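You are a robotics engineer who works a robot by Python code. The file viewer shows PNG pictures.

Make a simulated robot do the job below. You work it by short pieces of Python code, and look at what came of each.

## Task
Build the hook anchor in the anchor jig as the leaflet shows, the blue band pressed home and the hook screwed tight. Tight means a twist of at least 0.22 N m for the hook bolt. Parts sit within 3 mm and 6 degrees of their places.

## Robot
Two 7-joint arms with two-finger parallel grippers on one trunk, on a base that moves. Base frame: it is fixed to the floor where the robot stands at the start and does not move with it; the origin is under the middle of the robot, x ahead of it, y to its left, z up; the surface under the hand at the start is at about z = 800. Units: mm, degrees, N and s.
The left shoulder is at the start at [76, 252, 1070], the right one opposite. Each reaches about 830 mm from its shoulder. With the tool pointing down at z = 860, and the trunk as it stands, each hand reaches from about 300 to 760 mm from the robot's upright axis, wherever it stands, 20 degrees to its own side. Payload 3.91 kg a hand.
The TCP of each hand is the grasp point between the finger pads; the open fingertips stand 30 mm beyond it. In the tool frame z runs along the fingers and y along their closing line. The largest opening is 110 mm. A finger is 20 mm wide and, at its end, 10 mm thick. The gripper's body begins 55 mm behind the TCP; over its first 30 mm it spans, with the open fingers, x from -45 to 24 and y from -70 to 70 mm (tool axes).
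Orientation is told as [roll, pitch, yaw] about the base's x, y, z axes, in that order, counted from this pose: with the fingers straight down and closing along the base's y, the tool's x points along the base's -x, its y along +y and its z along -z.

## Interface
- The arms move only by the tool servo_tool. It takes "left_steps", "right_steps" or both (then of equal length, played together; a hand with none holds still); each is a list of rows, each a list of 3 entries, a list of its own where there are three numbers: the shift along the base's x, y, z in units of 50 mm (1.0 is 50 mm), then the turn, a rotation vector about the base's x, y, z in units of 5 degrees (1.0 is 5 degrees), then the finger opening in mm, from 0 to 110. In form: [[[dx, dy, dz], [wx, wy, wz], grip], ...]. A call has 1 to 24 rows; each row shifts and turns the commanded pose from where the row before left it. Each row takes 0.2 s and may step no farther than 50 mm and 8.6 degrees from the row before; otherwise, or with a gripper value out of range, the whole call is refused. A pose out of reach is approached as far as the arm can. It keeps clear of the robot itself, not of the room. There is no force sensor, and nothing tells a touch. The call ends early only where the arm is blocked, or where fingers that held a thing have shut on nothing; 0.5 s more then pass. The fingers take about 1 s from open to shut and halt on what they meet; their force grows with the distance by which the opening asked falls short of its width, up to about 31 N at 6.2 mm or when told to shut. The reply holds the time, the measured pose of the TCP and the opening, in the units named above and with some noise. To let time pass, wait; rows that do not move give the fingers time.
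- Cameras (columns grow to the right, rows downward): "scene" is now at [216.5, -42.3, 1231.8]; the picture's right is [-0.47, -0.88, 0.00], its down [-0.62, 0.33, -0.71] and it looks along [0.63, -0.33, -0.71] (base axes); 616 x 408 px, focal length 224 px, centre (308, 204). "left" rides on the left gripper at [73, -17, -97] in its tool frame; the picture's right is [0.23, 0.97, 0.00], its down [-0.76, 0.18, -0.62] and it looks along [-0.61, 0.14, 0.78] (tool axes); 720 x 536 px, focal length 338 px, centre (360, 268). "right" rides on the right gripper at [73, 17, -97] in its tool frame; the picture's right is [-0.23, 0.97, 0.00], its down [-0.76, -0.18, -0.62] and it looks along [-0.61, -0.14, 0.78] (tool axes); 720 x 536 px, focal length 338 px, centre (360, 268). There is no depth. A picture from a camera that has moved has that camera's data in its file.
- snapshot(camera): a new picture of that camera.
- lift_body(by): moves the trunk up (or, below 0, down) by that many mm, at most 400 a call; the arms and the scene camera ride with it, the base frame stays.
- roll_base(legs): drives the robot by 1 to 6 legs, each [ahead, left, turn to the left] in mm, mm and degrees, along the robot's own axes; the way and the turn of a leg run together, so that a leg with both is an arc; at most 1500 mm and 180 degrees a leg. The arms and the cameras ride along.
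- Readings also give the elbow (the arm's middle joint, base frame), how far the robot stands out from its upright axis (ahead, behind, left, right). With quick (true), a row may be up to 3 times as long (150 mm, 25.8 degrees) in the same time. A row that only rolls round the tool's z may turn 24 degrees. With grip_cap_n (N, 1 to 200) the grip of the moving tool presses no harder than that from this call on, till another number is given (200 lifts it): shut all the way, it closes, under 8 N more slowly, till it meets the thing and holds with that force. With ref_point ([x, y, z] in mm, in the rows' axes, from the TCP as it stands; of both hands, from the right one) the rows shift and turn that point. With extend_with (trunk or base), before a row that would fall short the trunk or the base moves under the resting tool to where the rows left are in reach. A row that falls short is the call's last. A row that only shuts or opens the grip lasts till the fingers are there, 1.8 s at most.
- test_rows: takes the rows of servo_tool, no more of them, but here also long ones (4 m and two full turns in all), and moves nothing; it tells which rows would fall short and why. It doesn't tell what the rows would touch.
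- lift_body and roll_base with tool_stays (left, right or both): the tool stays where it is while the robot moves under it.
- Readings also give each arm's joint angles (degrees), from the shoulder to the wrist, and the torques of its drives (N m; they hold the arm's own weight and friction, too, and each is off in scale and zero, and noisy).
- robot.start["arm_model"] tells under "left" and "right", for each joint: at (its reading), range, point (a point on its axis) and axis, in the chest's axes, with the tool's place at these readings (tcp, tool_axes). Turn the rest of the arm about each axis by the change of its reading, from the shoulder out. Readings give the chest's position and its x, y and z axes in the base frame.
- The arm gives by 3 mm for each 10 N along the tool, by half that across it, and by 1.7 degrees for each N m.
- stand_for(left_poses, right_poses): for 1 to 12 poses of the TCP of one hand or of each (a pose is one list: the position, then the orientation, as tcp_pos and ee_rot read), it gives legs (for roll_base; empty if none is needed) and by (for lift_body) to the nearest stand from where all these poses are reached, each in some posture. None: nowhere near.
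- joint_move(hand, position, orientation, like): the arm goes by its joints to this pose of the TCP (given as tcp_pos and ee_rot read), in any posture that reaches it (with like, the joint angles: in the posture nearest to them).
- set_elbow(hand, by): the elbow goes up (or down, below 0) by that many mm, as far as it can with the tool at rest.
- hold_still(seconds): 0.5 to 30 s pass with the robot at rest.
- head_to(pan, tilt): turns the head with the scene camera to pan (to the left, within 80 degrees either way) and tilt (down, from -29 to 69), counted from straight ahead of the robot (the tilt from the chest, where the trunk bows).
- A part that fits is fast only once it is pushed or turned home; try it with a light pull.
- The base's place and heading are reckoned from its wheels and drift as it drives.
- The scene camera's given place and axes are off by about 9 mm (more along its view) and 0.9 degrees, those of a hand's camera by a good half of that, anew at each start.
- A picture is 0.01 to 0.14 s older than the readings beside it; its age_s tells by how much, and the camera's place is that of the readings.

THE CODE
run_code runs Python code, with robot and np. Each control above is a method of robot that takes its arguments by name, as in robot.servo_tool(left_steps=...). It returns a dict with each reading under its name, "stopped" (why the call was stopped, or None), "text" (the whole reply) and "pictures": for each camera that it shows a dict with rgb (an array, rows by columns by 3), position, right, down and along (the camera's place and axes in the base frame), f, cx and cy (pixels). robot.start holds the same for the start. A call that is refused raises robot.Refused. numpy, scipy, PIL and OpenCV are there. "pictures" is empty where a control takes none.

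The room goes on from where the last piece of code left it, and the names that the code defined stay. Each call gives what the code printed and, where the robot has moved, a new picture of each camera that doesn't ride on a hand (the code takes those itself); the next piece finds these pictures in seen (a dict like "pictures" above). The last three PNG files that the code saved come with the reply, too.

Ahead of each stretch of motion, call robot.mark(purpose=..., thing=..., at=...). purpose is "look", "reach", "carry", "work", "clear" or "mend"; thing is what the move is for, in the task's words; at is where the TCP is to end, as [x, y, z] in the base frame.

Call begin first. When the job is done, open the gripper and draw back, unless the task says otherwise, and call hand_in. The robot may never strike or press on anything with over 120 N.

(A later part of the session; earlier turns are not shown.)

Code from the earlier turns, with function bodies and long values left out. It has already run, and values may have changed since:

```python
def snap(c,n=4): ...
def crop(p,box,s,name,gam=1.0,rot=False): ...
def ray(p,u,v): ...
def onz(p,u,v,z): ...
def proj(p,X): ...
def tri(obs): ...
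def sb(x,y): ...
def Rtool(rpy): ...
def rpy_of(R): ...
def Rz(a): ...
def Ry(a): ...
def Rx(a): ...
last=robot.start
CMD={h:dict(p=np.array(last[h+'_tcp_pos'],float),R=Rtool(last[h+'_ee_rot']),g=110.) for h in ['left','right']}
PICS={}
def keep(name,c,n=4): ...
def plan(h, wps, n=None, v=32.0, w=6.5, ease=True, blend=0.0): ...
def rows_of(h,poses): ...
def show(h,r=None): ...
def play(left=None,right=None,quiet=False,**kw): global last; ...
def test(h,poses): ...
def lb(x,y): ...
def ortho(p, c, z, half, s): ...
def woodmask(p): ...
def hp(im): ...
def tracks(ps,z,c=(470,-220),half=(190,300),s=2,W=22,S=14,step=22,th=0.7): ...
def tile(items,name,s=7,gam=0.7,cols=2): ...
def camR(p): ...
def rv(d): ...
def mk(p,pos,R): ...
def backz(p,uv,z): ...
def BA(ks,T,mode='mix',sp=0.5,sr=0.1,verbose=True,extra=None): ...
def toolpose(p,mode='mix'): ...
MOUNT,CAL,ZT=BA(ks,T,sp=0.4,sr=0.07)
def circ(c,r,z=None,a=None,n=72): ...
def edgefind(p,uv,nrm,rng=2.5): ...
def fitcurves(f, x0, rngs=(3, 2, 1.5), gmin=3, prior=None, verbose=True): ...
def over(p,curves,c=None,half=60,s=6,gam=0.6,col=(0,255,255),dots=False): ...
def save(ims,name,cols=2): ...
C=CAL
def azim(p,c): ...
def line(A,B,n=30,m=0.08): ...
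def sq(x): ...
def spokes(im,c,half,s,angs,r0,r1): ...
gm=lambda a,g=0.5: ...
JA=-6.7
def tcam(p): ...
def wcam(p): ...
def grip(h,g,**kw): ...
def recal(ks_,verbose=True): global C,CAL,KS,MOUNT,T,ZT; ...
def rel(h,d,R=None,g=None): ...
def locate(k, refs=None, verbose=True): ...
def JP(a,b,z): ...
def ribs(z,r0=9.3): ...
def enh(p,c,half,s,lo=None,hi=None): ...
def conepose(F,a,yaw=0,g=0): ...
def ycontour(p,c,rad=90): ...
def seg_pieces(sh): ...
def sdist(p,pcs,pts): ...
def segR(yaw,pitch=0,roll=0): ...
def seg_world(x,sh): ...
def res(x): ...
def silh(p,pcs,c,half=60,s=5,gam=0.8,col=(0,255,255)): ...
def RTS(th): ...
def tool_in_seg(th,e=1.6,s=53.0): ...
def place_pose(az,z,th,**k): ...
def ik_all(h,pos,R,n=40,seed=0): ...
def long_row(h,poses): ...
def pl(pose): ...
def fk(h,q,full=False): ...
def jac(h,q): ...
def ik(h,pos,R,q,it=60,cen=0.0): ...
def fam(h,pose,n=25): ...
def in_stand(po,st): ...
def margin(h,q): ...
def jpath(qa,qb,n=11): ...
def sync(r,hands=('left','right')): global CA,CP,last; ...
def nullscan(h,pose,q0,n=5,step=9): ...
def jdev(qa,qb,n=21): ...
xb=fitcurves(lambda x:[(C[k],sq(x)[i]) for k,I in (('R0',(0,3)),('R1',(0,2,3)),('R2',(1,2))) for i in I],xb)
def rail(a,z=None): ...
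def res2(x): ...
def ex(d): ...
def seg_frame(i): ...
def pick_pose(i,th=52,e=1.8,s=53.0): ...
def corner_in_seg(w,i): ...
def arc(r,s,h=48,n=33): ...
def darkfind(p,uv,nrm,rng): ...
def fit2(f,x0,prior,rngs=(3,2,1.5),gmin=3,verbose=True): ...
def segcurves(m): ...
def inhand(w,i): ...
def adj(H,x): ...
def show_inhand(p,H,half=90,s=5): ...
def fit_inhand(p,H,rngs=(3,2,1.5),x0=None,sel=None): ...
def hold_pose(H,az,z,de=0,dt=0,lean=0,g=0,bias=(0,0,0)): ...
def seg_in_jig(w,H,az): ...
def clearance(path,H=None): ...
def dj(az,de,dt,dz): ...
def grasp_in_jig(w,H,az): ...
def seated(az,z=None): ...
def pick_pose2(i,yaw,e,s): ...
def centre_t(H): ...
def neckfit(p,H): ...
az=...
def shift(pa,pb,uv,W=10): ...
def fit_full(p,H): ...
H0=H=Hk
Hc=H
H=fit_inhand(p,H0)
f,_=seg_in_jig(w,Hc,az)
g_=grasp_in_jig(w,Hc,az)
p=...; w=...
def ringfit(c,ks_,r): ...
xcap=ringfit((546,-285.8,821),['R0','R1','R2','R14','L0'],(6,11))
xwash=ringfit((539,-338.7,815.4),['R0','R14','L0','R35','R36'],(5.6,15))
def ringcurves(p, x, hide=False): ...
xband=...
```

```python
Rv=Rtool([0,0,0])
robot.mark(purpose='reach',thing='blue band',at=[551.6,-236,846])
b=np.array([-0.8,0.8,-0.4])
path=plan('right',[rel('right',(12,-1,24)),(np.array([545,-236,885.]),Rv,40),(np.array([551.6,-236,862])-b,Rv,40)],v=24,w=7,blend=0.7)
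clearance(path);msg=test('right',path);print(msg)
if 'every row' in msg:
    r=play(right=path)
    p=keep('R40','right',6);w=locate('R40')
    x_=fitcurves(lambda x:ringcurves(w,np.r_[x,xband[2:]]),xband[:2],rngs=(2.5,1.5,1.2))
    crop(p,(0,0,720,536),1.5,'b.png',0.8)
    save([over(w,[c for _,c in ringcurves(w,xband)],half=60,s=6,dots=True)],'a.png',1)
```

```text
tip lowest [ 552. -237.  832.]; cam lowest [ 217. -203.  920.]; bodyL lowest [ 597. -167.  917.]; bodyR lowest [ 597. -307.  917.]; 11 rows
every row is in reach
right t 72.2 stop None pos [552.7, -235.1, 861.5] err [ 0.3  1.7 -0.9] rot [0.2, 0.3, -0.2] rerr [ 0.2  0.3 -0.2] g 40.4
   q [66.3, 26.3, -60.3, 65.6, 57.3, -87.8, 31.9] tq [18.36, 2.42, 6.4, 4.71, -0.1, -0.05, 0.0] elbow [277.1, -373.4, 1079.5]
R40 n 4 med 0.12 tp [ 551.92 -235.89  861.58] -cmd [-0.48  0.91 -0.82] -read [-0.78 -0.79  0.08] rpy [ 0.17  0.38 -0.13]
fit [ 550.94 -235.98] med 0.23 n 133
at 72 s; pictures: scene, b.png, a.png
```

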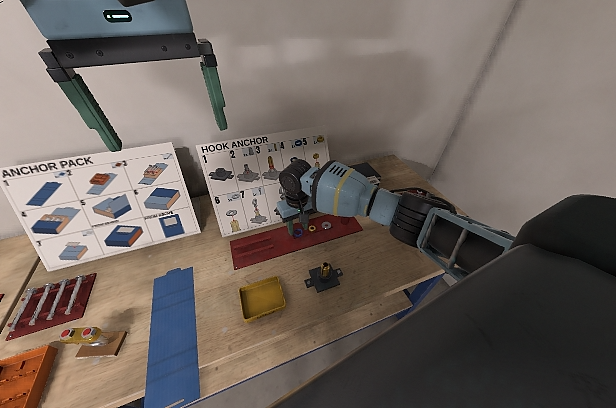

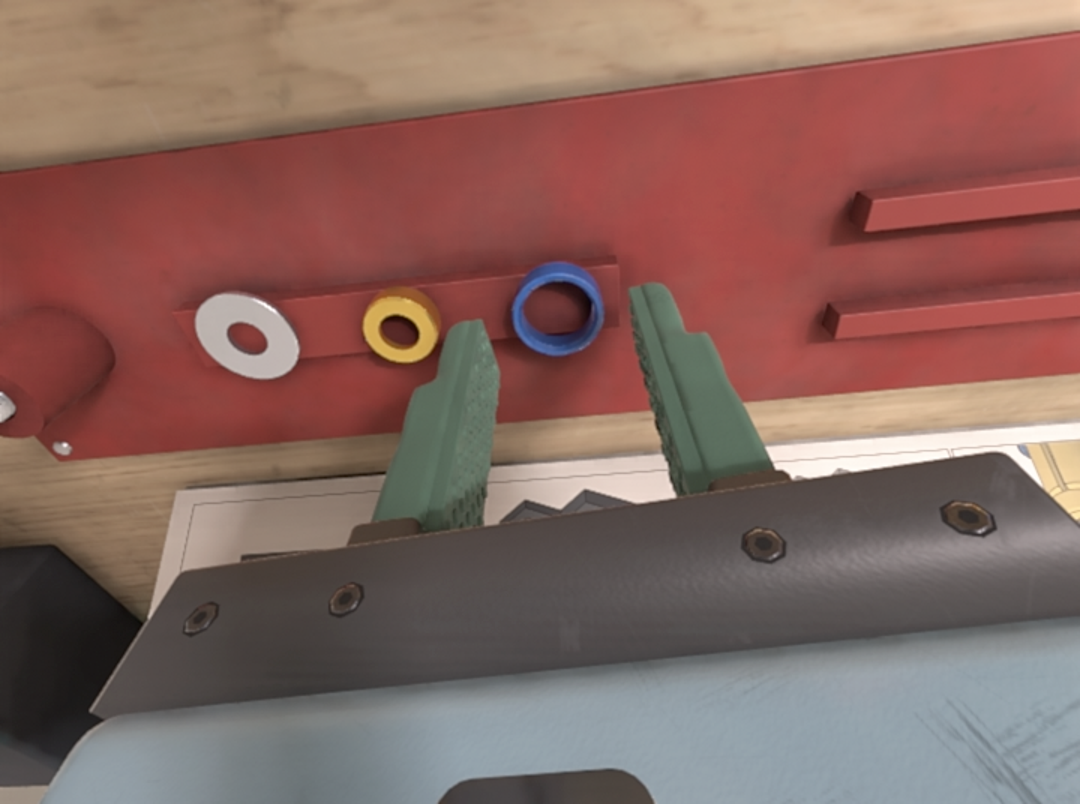

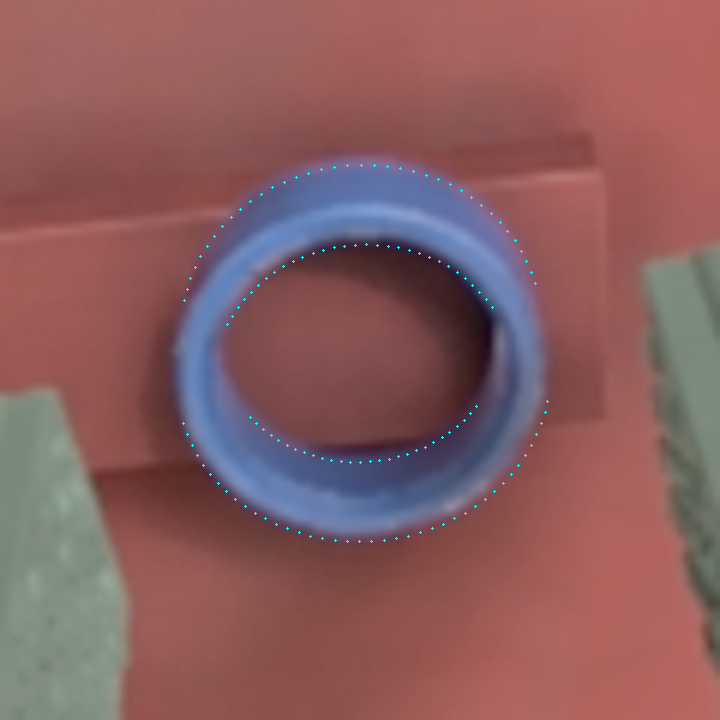

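```python
r=play(right=plan('right',[rel('right',(-0.8,-0.1,-16.2),rv([-0.15,-0.3,0]),36)],v=8))
p=keep('R41','right');w=locate('R41')
x_=fitcurves(lambda x:ringcurves(w,np.r_[x,xband[2:]]),xband[:2],rngs=(2.5,1.5,1.2))
r=grip('right',0,grip_cap_n=200)
p=keep('R42','right');w=locate('R42')
x_=fitcurves(lambda x:ringcurves(w,np.r_[x,xband[2:]]),xband[:2],rngs=(2.5,1.5,1.2))
tile([(PICS[k],(300,160,440,280)) for k in ['R41','R42']],'a.png',6,0.7,2)
```

```text
right t 73.3 stop None pos [552.3, -235.7, 844.7] err [ 0.7  1.2 -1.5] rot [-0.1, -0.1, -0.2] rerr [ 0.05  0.2  -0.2 ] g 36.2
   q [65.2, 25.6, -60.6, 63.9, 56.2, -85.6, 31.3] tq [18.55, 2.16, 6.37, 4.24, -0.1, -0.18, -0.03] elbow [277.0, -372.7, 1074.5]
R41 n 4 med 0.19 tp [ 552.02 -235.75  844.13] -cmd [ 0.42  1.15 -2.07] -read [-0.28 -0.05 -0.57] rpy [-0.09 -0.08 -0.17]
fit [ 550.83 -235.95] med 0.19 n 133
right t 74.3 stop None pos [552.3, -235.7, 844.7] err [ 0.7  1.2 -1.5] rot [-0.1, -0.1, -0.2] rerr [ 0.05  0.2  -0.2 ] g 26.7
   q [65.2, 25.6, -60.6, 63.9, 56.2, -85.6, 31.3] tq [19.24, 2.25, 6.64, 4.43, -0.09, -0.21, -0.07] elbow [277.0, -372.7, 1074.5]
R42 n 5 med 0.11 tp [ 552.02 -235.73  843.96] -cmd [ 0.42  1.17 -2.24] -read [-0.28 -0.03 -0.74] rpy [-0.07 -0.08 -0.17]
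fit [ 551.16 -235.61] med 0.22 n 130
at 74 s; pictures: scene, a.png
```

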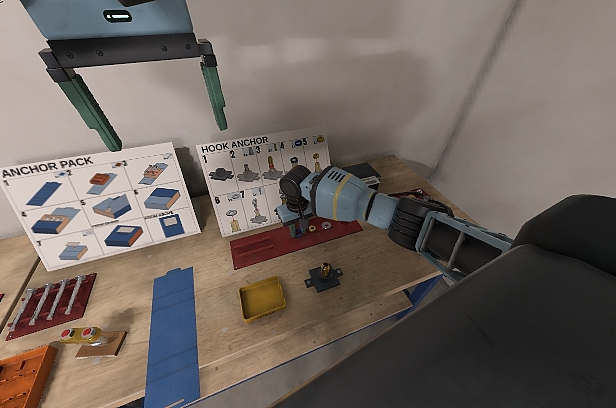

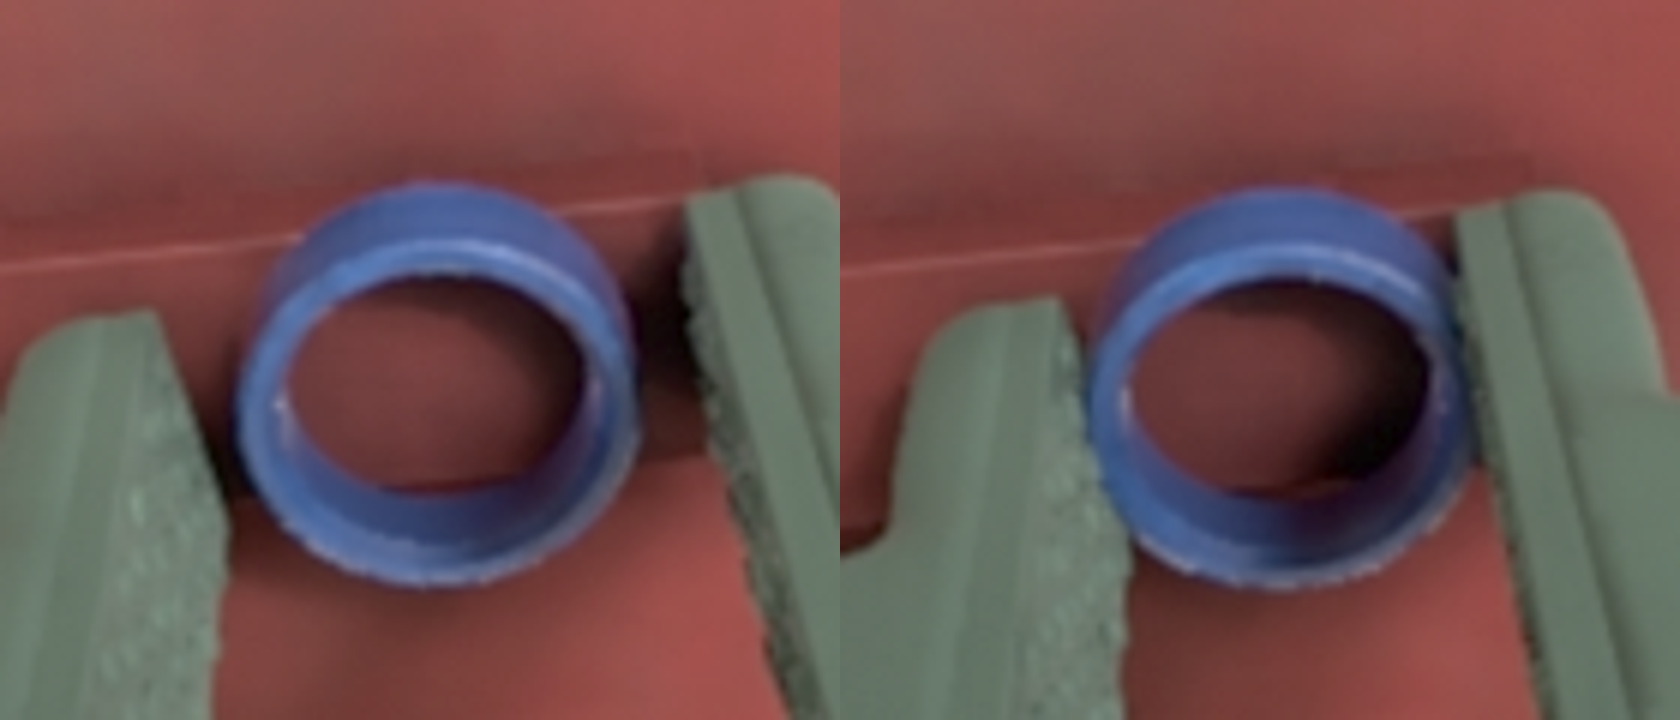

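```python
w=CAL['R42'];BT=w['tR'].T@(np.r_[x_,xband[2]]-w['tp']);print(BT)
Rv=CMD['right']['R'].copy()
robot.mark(purpose='carry',thing='blue band',at=[381,-236.3,863])
b=np.array([-0.2,0.8,-0.8]);tgt=np.r_[xb[:2]-(Rv@[BT[0],BT[1],0])[:2],907.5]-b
path=plan('right',[rel('right',(-5,0,25)),(tgt+[45,0,14],Rv,0),(tgt+[0,0,10],Rv,0),(tgt,Rv,0)],v=24,blend=0.7)
r=play(right=path)
p=keep('R43','right',6);w=locate('R43');print('band',w['tp']+w['tR']@BT-np.r_[xb[:2],0])
save([over(w,[c for _,c in ringcurves(w,np.r_[w['tp']+w['tR']@BT,xband[3:]])]+[circ(xb,8.5,ZT+74)],half=70,s=6,dots=True)],'a.png',1)
```

```text
[ 0.9   0.15 21.43]
right t 76.7 stop None pos [381.8, -236.3, 907.4] err [ 0.54  0.89 -0.9 ] rot [-0.1, -0.1, -0.2] rerr [ 0.05  0.2  -0.2 ] g 26.7
   q [53.2, 47.3, -57.7, 115.4, 59.6, -97.0, 57.2] tq [12.42, 4.6, 7.05, 4.23, -0.12, 0.0, 0.02] elbow [191.3, -480.1, 1075.5]
R43 n 270 med 0.03 tp [ 381.35 -236.55  906.79] -cmd [ 0.09  0.64 -1.51] -read [-0.45 -0.25 -0.61] rpy [-0.03 -0.12 -0.21]
band [  0.33  -0.17 885.36]
at 77 s; pictures: scene, a.png
```

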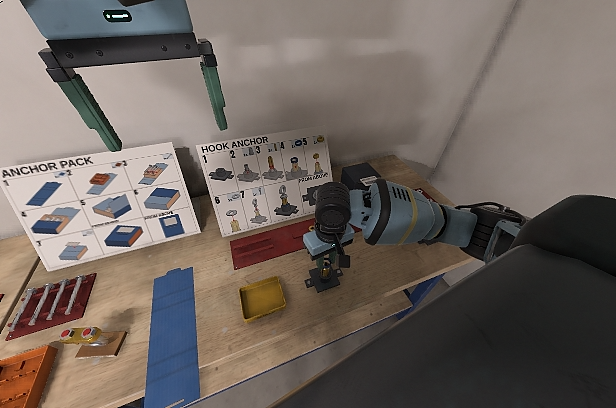

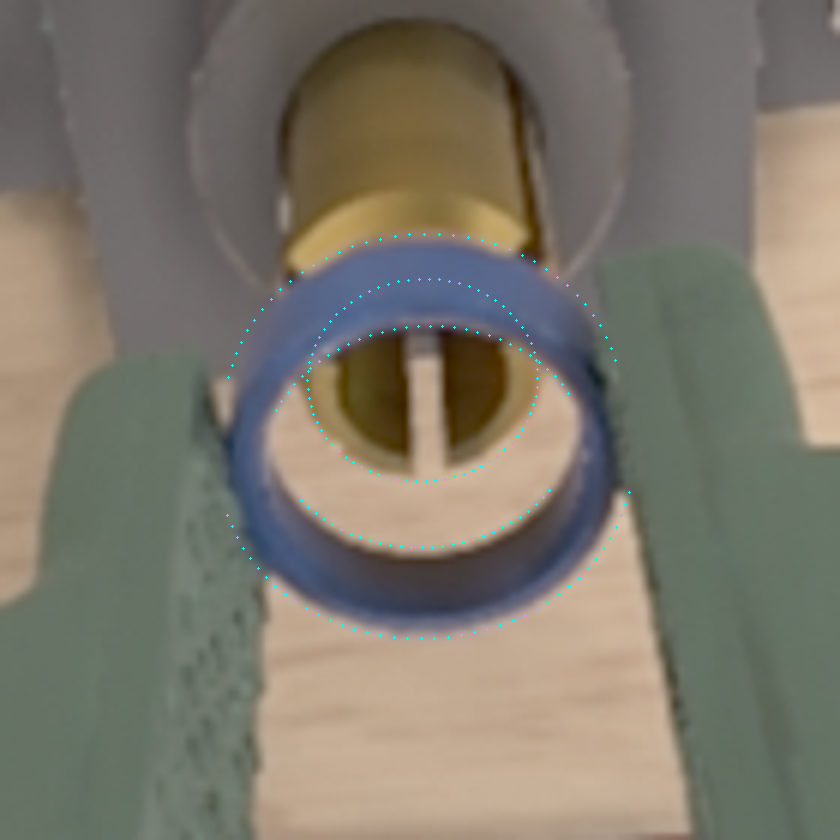

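```python
def force(h,r,r0):
    J=jac(h,r[h+'_joint angles'])[2][:3]*0.2
    return -np.linalg.lstsq(J.T,np.array(r[h+'_joint torques'])-np.array(r0[h+'_joint torques']),rcond=None)[0]
rfree=last
r=play(right=[rel('right',(-0.25,0.1,-z)) for z in (4,8,10.5,12.5,14.5,16.5)])
p=keep('R44','right');w=locate('R44');print('band',w['tp']+w['tR']@BT-np.r_[xb[:2],0],force('right',r,rfree))
tile([(PICS[k],(300,130,440,280)) for k in ['R43','R44']],'a.png',5,0.6,2)
```

```text
right t 78.2 stop None pos [380.9, -235.5, 890.3] err [-0.11  1.59 -1.5 ] rot [-0.1, -0.1, -0.2] rerr [ 0.05  0.2  -0.2 ] g 26.7
   q [51.8, 47.0, -58.5, 114.1, 57.9, -95.1, 56.6] tq [12.77, 4.43, 7.38, 4.17, -0.07, -0.12, -0.07] elbow [189.8, -477.8, 1066.6]
R44 n 254 med 0.04 tp [ 380.72 -236.41  890.73] -cmd [-0.29  0.68 -1.07] -read [-0.18 -0.91  0.43] rpy [-0.03 -0.09 -0.23]
band [ -0.31  -0.03 869.3 ] [-0.42 -0.14 -0.55]
at 78 s; pictures: scene, a.png
```

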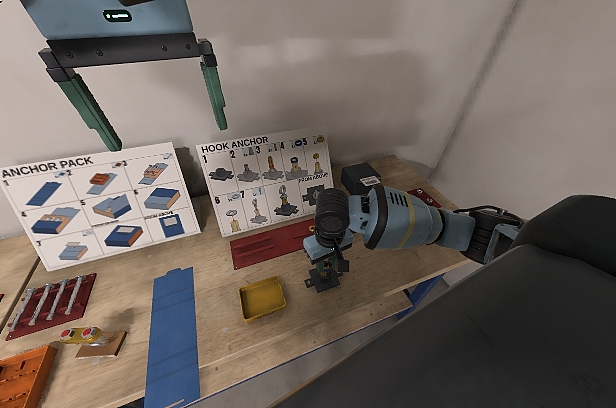

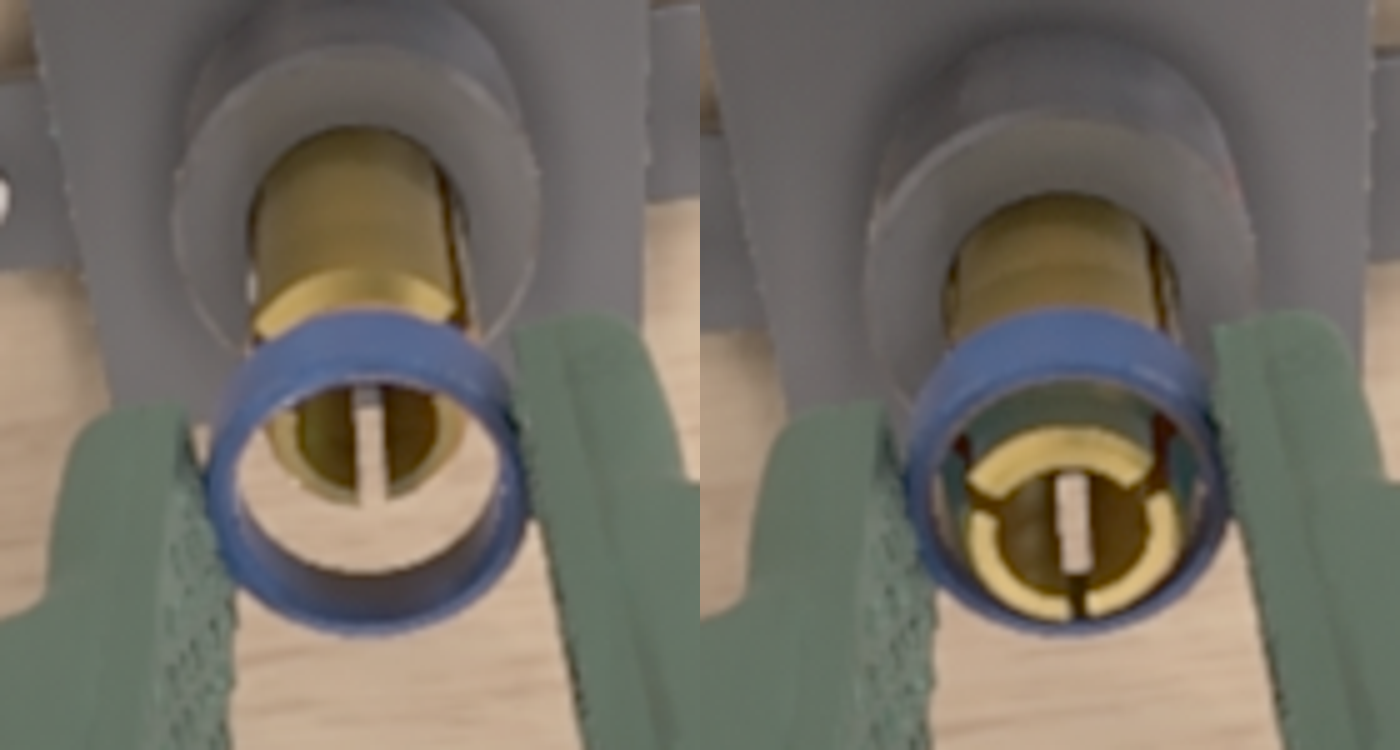

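```python
rfree=last
robot.mark(purpose='work',thing='blue band',at=[381,-236.4,862])
r=play(right=[rel('right',(0.15,0,-z)) for z in (4,10,16,21,24.5,27,28.5)])
p=keep('R45','right');w=locate('R45');print('band',w['tp']+w['tR']@BT-np.r_[xb[:2],0],force('right',r,rfree))
tile([(PICS[k],(300,130,440,330)) for k in ['R44','R45']],'a.png',5,0.6,2)
```

```text
right t 79.8 stop None pos [381.3, -236.4, 863.5] err [0.14 0.69 0.2 ] rot [-0.1, -0.1, -0.2] rerr [ 0.05  0.2  -0.2 ] g 26.7
   q [49.7, 46.2, -59.8, 111.2, 55.2, -91.9, 55.2] tq [12.13, 4.32, 6.28, 3.87, -0.13, 0.12, -0.02] elbow [185.0, -472.2, 1057.5]
R45 n 202 med 0.04 tp [ 380.8  -236.37  863.61] -cmd [-0.36  0.72  0.31] -read [-0.5   0.03  0.11] rpy [-0.02 -0.1  -0.19]
band [ -0.22   0.01 842.19] [-0.23 -0.46  2.73]
at 80 s; pictures: scene, a.png
```

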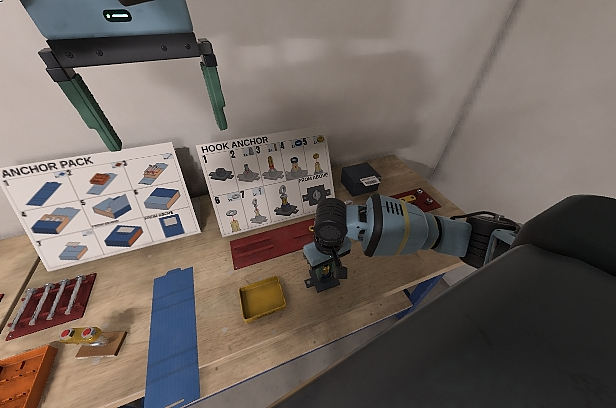

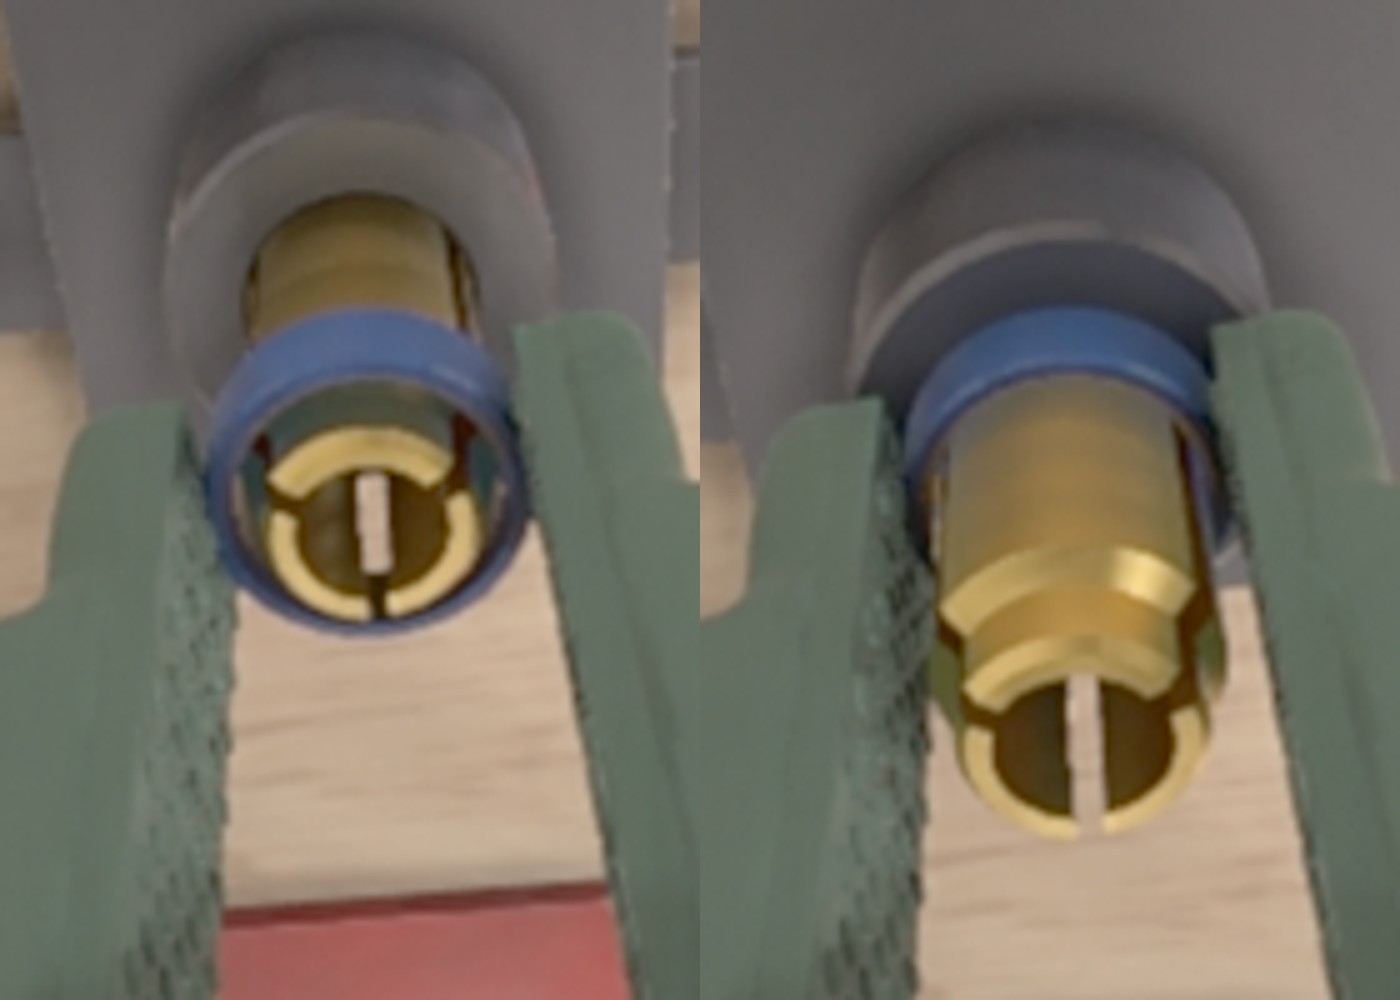

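```python
r=play(right=[rel('right',(0,0,-z)) for z in (2.5,5)])
p=keep('R46','right');w=locate('R46');print('band',w['tp']+w['tR']@BT-np.r_[xb[:2],0],force('right',r,rfree))
print('slip px',shift(PICS['R45'],p,(374,198),12))
tile([(PICS[k],(300,130,440,330)) for k in ['R45','R46']],'a.png',5,0.6,2)
```

```text
right t 80.3 stop None pos [381.2, -236.4, 863.4] err [0.04 0.69 5.1 ] rot [-0.1, -0.2, -0.2] rerr [ 0.05  0.1  -0.2 ] g 26.7
   q [50.4, 46.4, -61.0, 110.9, 55.6, -91.2, 55.5] tq [8.58, 3.72, 3.91, 1.55, -0.31, 0.57, -0.11] elbow [185.8, -474.3, 1063.1]
R46 n 206 med 0.04 tp [ 380.45 -236.33  862.92] -cmd [-0.71  0.76  4.62] -read [-0.75  0.07 -0.48] rpy [-0.06 -0.16 -0.18]
band [ -0.55   0.04 841.49] [-3.17 -1.82 15.3 ]
slip px [0.93 0.12]
at 80 s; pictures: scene, a.png
```

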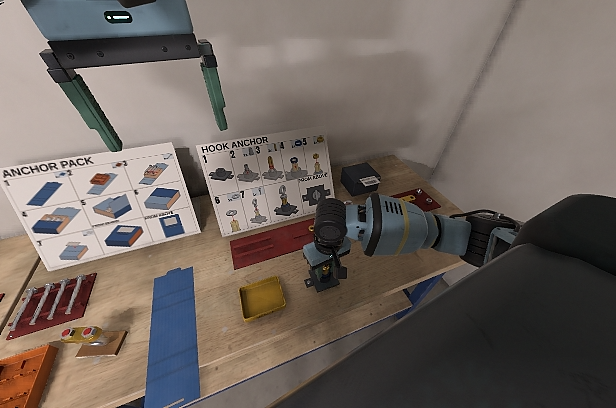

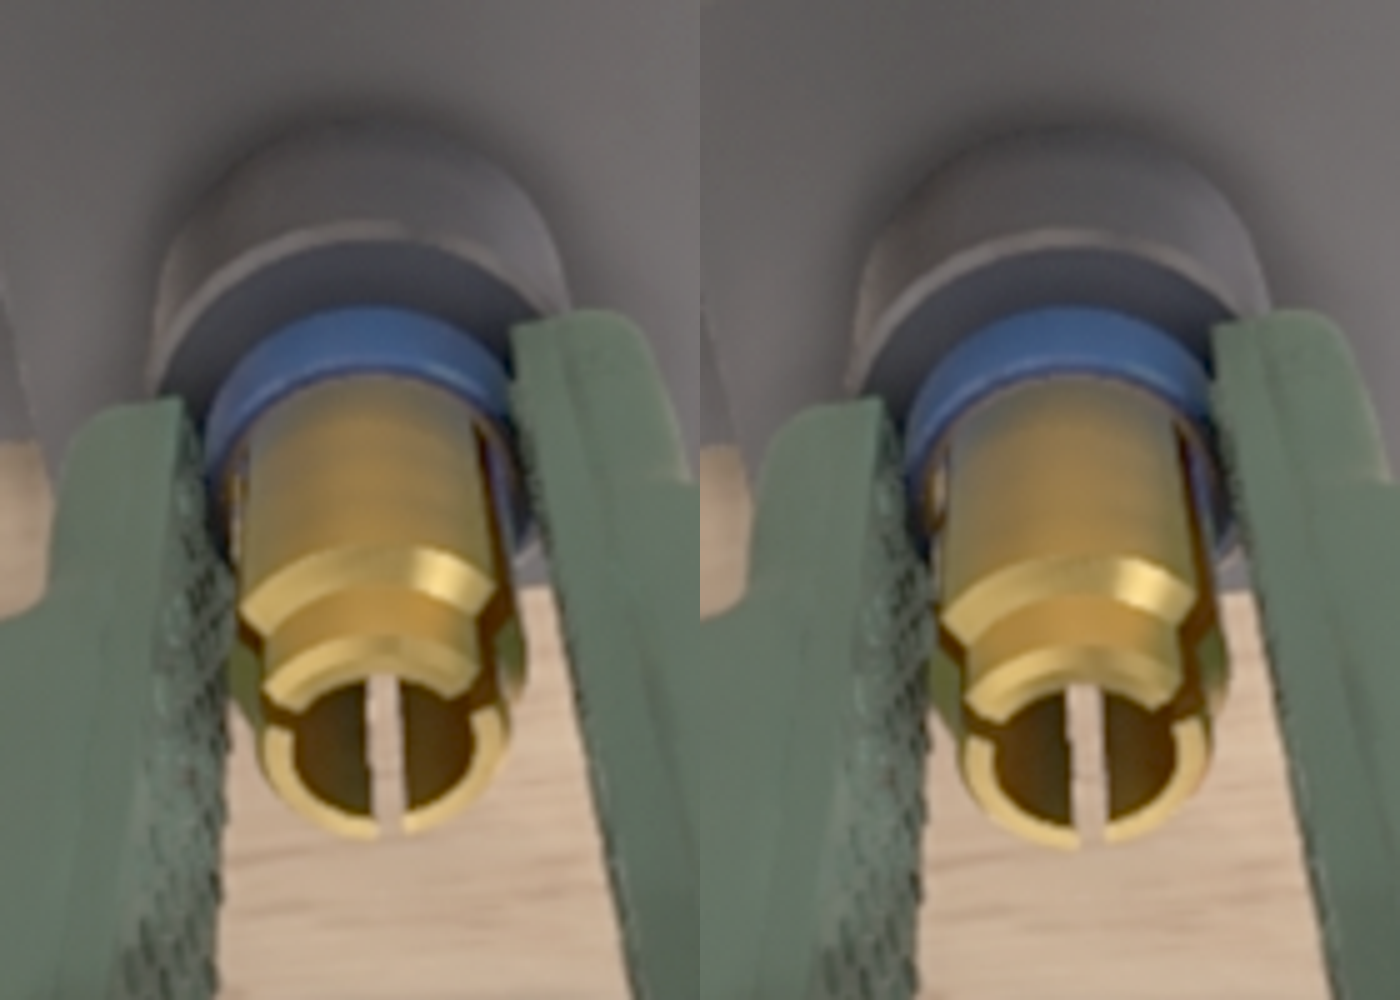

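```python
r=play(right=[rel('right',(0.3,0,-z)) for z in (2.5,5)])
p=keep('R47','right');w=locate('R47');print('band',w['tp']+w['tR']@BT-np.r_[xb[:2],0],force('right',r,rfree))
def bandz(w):
    a=azim(w,xb);return fitcurves(lambda x:[(w,circ(xb,13.6,x[0],a+np.arange(-45,46,3))),(w,circ(xb,19.0,x[1],a+np.arange(-45,46,3)))],[832,831.5],rngs=(2.5,1.5,1.2))
for k in ['R45','R46','R47']: bandz(CAL[k])
tile([(PICS[k],(300,130,440,330)) for k in ['R46','R47']],'a.png',5,0.6,2)
```

```text
right t 81.2 stop None pos [380.6, -236.1, 861.9] err [-0.86  0.99  8.6 ] rot [-0.1, -0.2, -0.1] rerr [ 0.05  0.1  -0.1 ] g 26.7
   q [50.4, 46.3, -60.9, 110.7, 55.5, -91.1, 55.2] tq [5.47, 3.72, 1.76, 0.26, -0.76, 1.13, 0.03] elbow [184.9, -473.8, 1062.0]
R47 n 199 med 0.05 tp [ 380.81 -236.27  862.29] -cmd [-0.65  0.82  8.99] -read [ 0.21 -0.17  0.39] rpy [-0.03 -0.17 -0.05]
band [ -0.19   0.11 840.86] [-4.28 -2.38 24.47]
fit [832.9  831.84] med 0.12 n 62
fit [831.5  831.84] med 0.11 n 62
fit [831.84 831.87] med 0.15 n 62
at 81 s; pictures: scene, a.png
```

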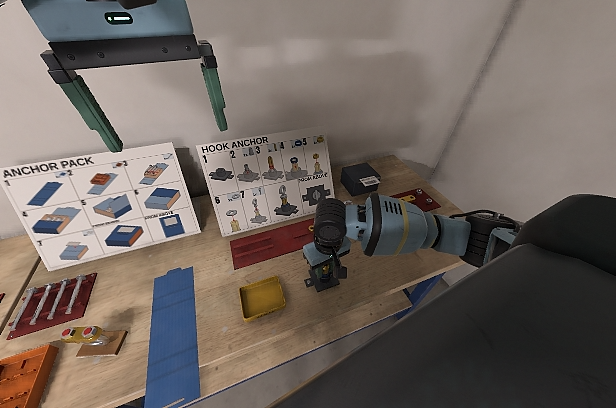

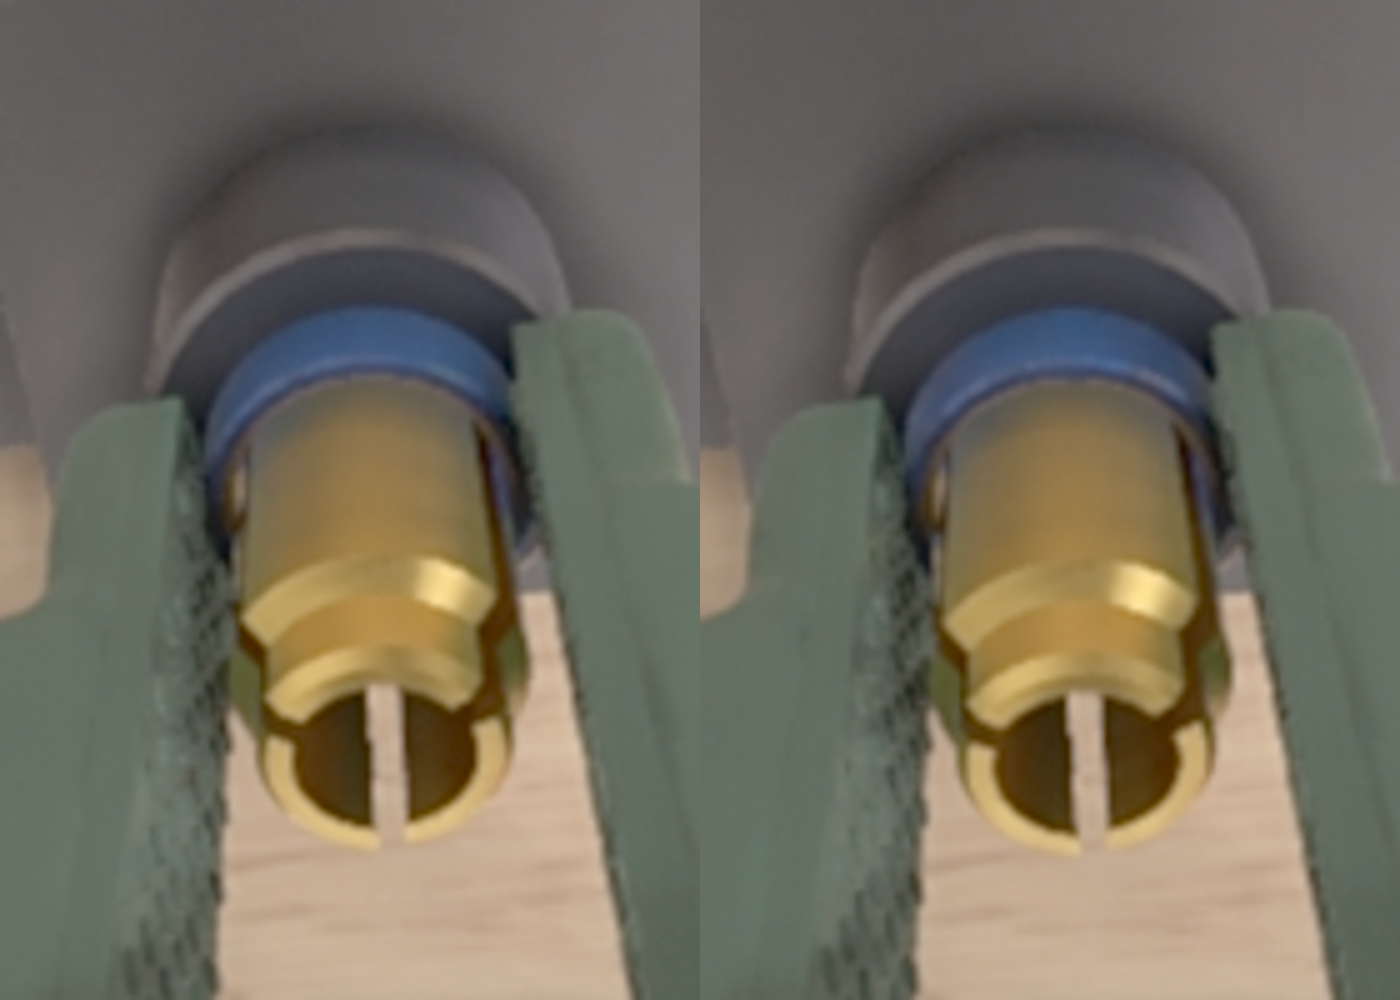

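```python
def topz(w):
    return fitcurves(lambda x:[(w,circ(xb,x[1],x[0],JA+a0+np.arange(-45,46,4))) for a0 in (60,180,300)],[ZT+74.5,6.2],rngs=(4,2,1.5))
for k in ['R45','R47']: topz(CAL[k])
r=play(right=[rel('right',(-0.2,0,z)) for z in (6,10.5,13)])
p=keep('R48','right');w=locate('R48');print('band',w['tp']+w['tR']@BT-np.r_[xb[:2],0],force('right',r,rfree))
topz(w)
tile([(PICS[k],(300,130,440,330)) for k in ['R47','R48']],'a.png',5,0.6,2)
```

```text
fit [873.45   6.27] med 0.22 n 69
fit [873.81   6.17] med 0.27 n 69
right t 82.2 stop None pos [381.6, -236.6, 864.4] err [ 0.34  0.49 -1.9 ] rot [-0.1, -0.2, -0.2] rerr [ 0.05  0.1  -0.2 ] g 26.6
   q [50.5, 46.5, -60.7, 111.3, 55.7, -91.5, 55.6] tq [13.4, 4.37, 7.5, 4.34, -0.02, -0.24, -0.06] elbow [184.4, -473.1, 1062.5]
R48 n 210 med 0.05 tp [ 381.02 -236.22  864.22] -cmd [-0.24  0.87 -2.08] -read [-0.58  0.38 -0.18] rpy [-0.03 -0.16 -0.19]
band [  0.02   0.16 842.79] [ 0.07  0.   -1.29]
fit [876.25   6.12] med 0.31 n 64
at 82 s; pictures: scene, a.png
```

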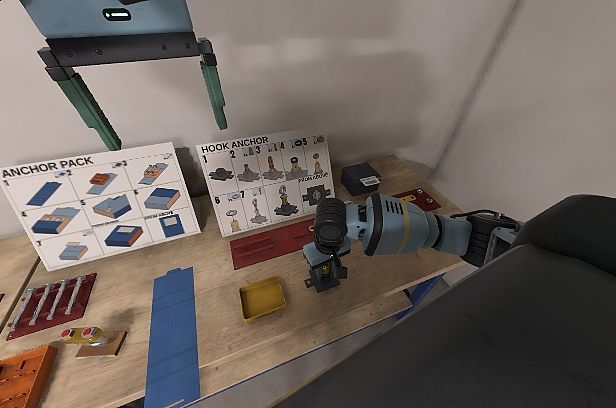

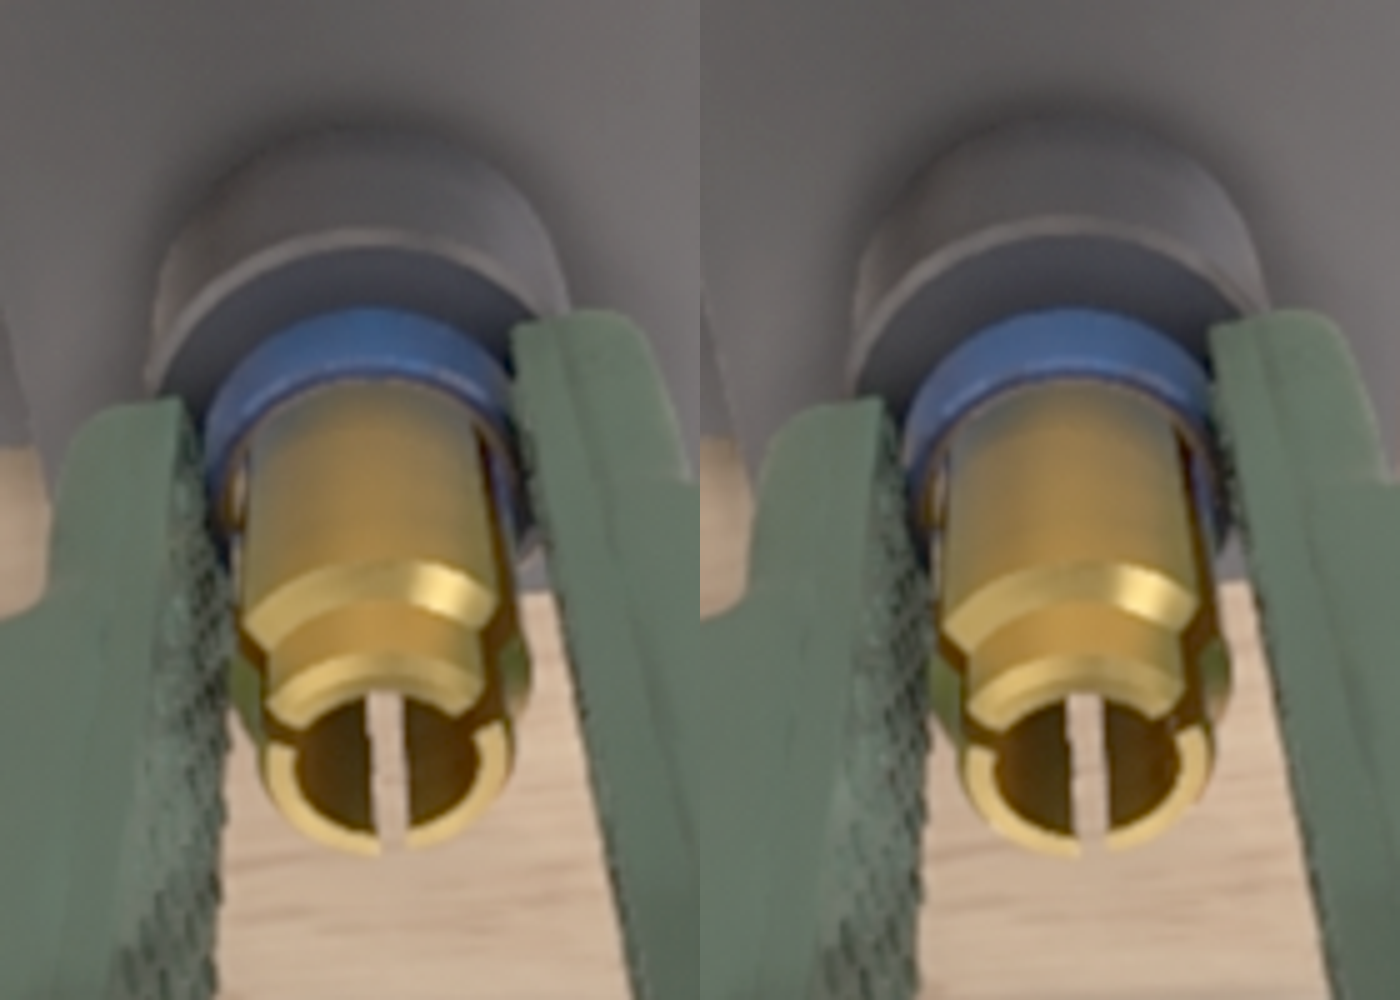

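```python
a_=rel('right',(0,0,-4.8))
r=play(right=[rel('right',(0,0,-3)),a_,(a_[0],a_[1],38)],quiet=True)
p=keep('R49','right');w=locate('R49');topz(w);bandz(w)
_tracks=tracks
def locate2(k):
    global tracks
    c=PICS[k]['tcp']
    tracks=lambda ps,z,S:_tracks(ps,z,c=(470,c[1]),half=(90,220),W=13,S=S,step=12,th=0.75)
    try: return locate(k,['R0','R1','R2','R3','R6','R10','R14'])
    finally: tracks=_tracks
Rv=Rtool([0,0,30]);b=np.array([0,1.0,-1.3])
robot.mark(purpose='reach',thing='brass cap',at=[545.8,-285.9,845.5])
path=plan('right',[rel('right',(0,0,52)),(np.array([535,-283,895.]),Rv,34),(np.array([545.8,-285.9,860])-b,Rv,34)],v=24,w=7,blend=0.45)
clearance(path);print([ (p_[:3]).round() for p_,_,_ in path[:5]]);msg=test('right',path);print(msg)
if 'every row' in msg:
    r=play(right=path)
    p=keep('R50','right',6);w=locate2('R50')
    def capfit(w,c,z): return fitcurves(lambda x:[(w,circ(x,rr,z,a=azim(w,np.r_[c[:2],z])+np.arange(a0,a1,4))) for rr,a0,a1 in ((x[2],0,360),(x[3],110,250))],[*c[:2],5.8,11.3],rngs=(3,1.5,1.2),prior=[5,5,.5,.5])
    x_=capfit(w,xcap,xcap[2])
    tile([(PICS[k],(290,120,460,330)) for k in ['R49','R50']],'a.png',4,0.6,2)
```

```text
R49 n 195 med 0.04 tp [ 380.46 -235.05  861.92] -cmd [-0.8   2.04  0.42] -read [-1.74  0.15  1.32] rpy [ 0.13 -0.23 -0.15]
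fit [873.08   6.26] med 0.23 n 69
fit [830.93 831.83] med 0.1 n 62
tip lowest [ 546. -287.  831.]; cam lowest [ 452. -324.  966.]; bodyL lowest [ 550. -204.  916.]; bodyR lowest [ 620. -325.  916.]; 12 rows
[array([ 381., -237.,  873.]), array([ 381., -237.,  897.]), array([ 388., -239.,  912.]), array([ 410., -246.,  910.]), array([ 432., -252.,  907.])]
every row is in reach
right t 86.1 stop None pos [546.2, -285.9, 859.7] err [ 0.4  1.  -1.6] rot [0.1, 0.3, 30.1] rerr [-0.06  0.31  0.1 ] g 33.8
   q [66.3, 32.5, -61.9, 67.2, 60.8, -85.7, -1.5] tq [17.56, 3.84, 6.91, 3.54, -0.14, -0.09, -0.07] elbow [267.0, -409.9, 1088.5]
R50 n 81 med 0.13 tp [ 546.15 -285.74  859.95] -cmd [ 0.35  1.16 -1.35] -read [-0.05  0.16  0.25] rpy [ 0.13  0.32 30.11]
fit [ 546.04 -285.95    6.08   11.3 ] med 0.1 n 129
at 86 s; pictures: scene, a.png
```

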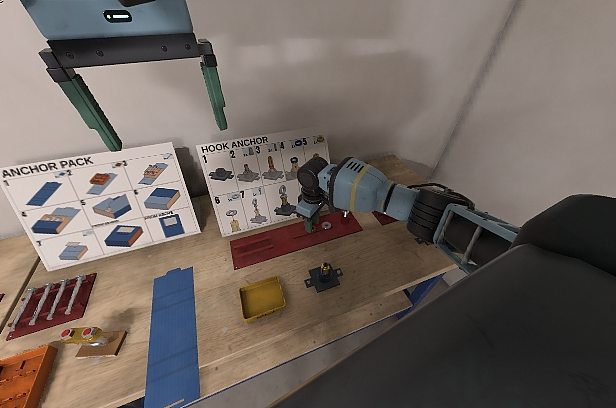

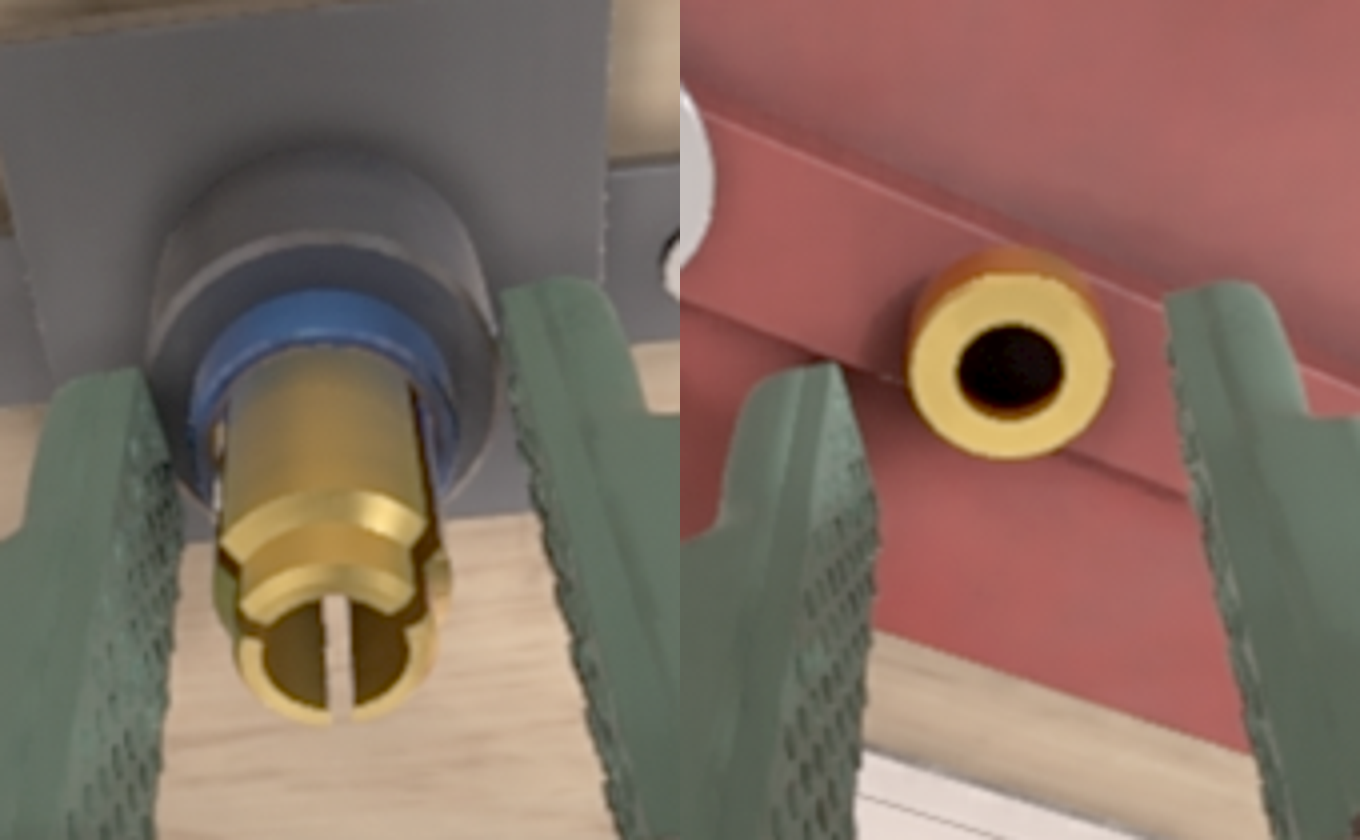

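```python
r=play(right=plan('right',[rel('right',(-0.1,-0.1,-14.3),rv([0.05,-0.25,0]),30)],v=7),quiet=True)
r=grip('right',0,grip_cap_n=22)
p=keep('R51','right');w=locate2('R51');x_=capfit(w,xcap,xcap[2])
KT=w['tR'].T@(np.r_[x_[:2],xcap[2]]-w['tp']);print(KT)
Rv=CMD['right']['R'].copy()
if 20<last['right_gripper_width']<24:
    robot.mark(purpose='carry',thing='brass cap',at=[380.2,-236.2,899])
    b=np.array([0,0.7,-1.3]);tgt=np.r_[xb[:2]-(Rv@[KT[0],KT[1],0])[:2],ZT+74+8.5+KT[2]+3.5]-b
    path=plan('right',[rel('right',(-5,2,25)),(tgt+[45,-13,14],Rv,0),(tgt+[0,0,10],Rv,0),(tgt,Rv,0)],v=24,blend=0.7)
    r=play(right=path)
    p=keep('R52','right',6);w=locate('R52');c_=w['tp']+w['tR']@KT;print('cap',c_-np.r_[xb[:2],0]);x_=capfit(w,c_,c_[2])
    save([over(w,[circ(c_,6.1),circ(c_,11.3),circ(xb,11,ZT+12+52.6),circ(xb,13.7,ZT+32)],half=70,s=6,dots=True)],'a.png',1)
```

```text
right t 88.4 stop None pos [546.0, -285.5, 844.0] err [ 0.3  1.5 -3. ] rot [-0.2, -0.2, 30.1] rerr [-0.12 -0.02  0.1 ] g 22.5
   q [66.2, 32.5, -63.8, 66.2, 61.2, -82.9, -1.5] tq [18.23, 3.65, 6.82, 3.91, -0.11, -0.18, -0.07] elbow [267.6, -408.3, 1082.9]
R51 n 55 med 0.12 tp [ 546.23 -285.65  845.3 ] -cmd [ 0.53  1.35 -1.7 ] -read [ 0.23 -0.15  1.3 ] rpy [-0.1  -0.18 30.09]
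fit [ 546.11 -285.83    6.12   11.26] med 0.12 n 129
[ 0.26 -0.05 23.28]
right t 90.8 stop None pos [380.7, -235.5, 907.7] err [ 0.34  1.27 -2.4 ] rot [-0.2, -0.2, 30.1] rerr [-0.12 -0.02  0.1 ] g 22.5
   q [57.1, 48.8, -62.5, 115.8, 61.6, -94.4, 28.8] tq [13.24, 4.06, 7.69, 3.91, -0.11, -0.08, -0.13] elbow [197.2, -485.0, 1088.8]
R52 n 148 med 0.06 tp [ 380.26 -235.46  908.95] -cmd [-0.1   1.31 -1.15] -read [-0.44  0.04  1.25] rpy [-0.05 -0.11 30.04]
cap [ -0.05   0.61 885.67]
fit [ 379.58 -235.9     5.92   11.35] med 0.21 n 118
at 91 s; pictures: scene, a.png
```

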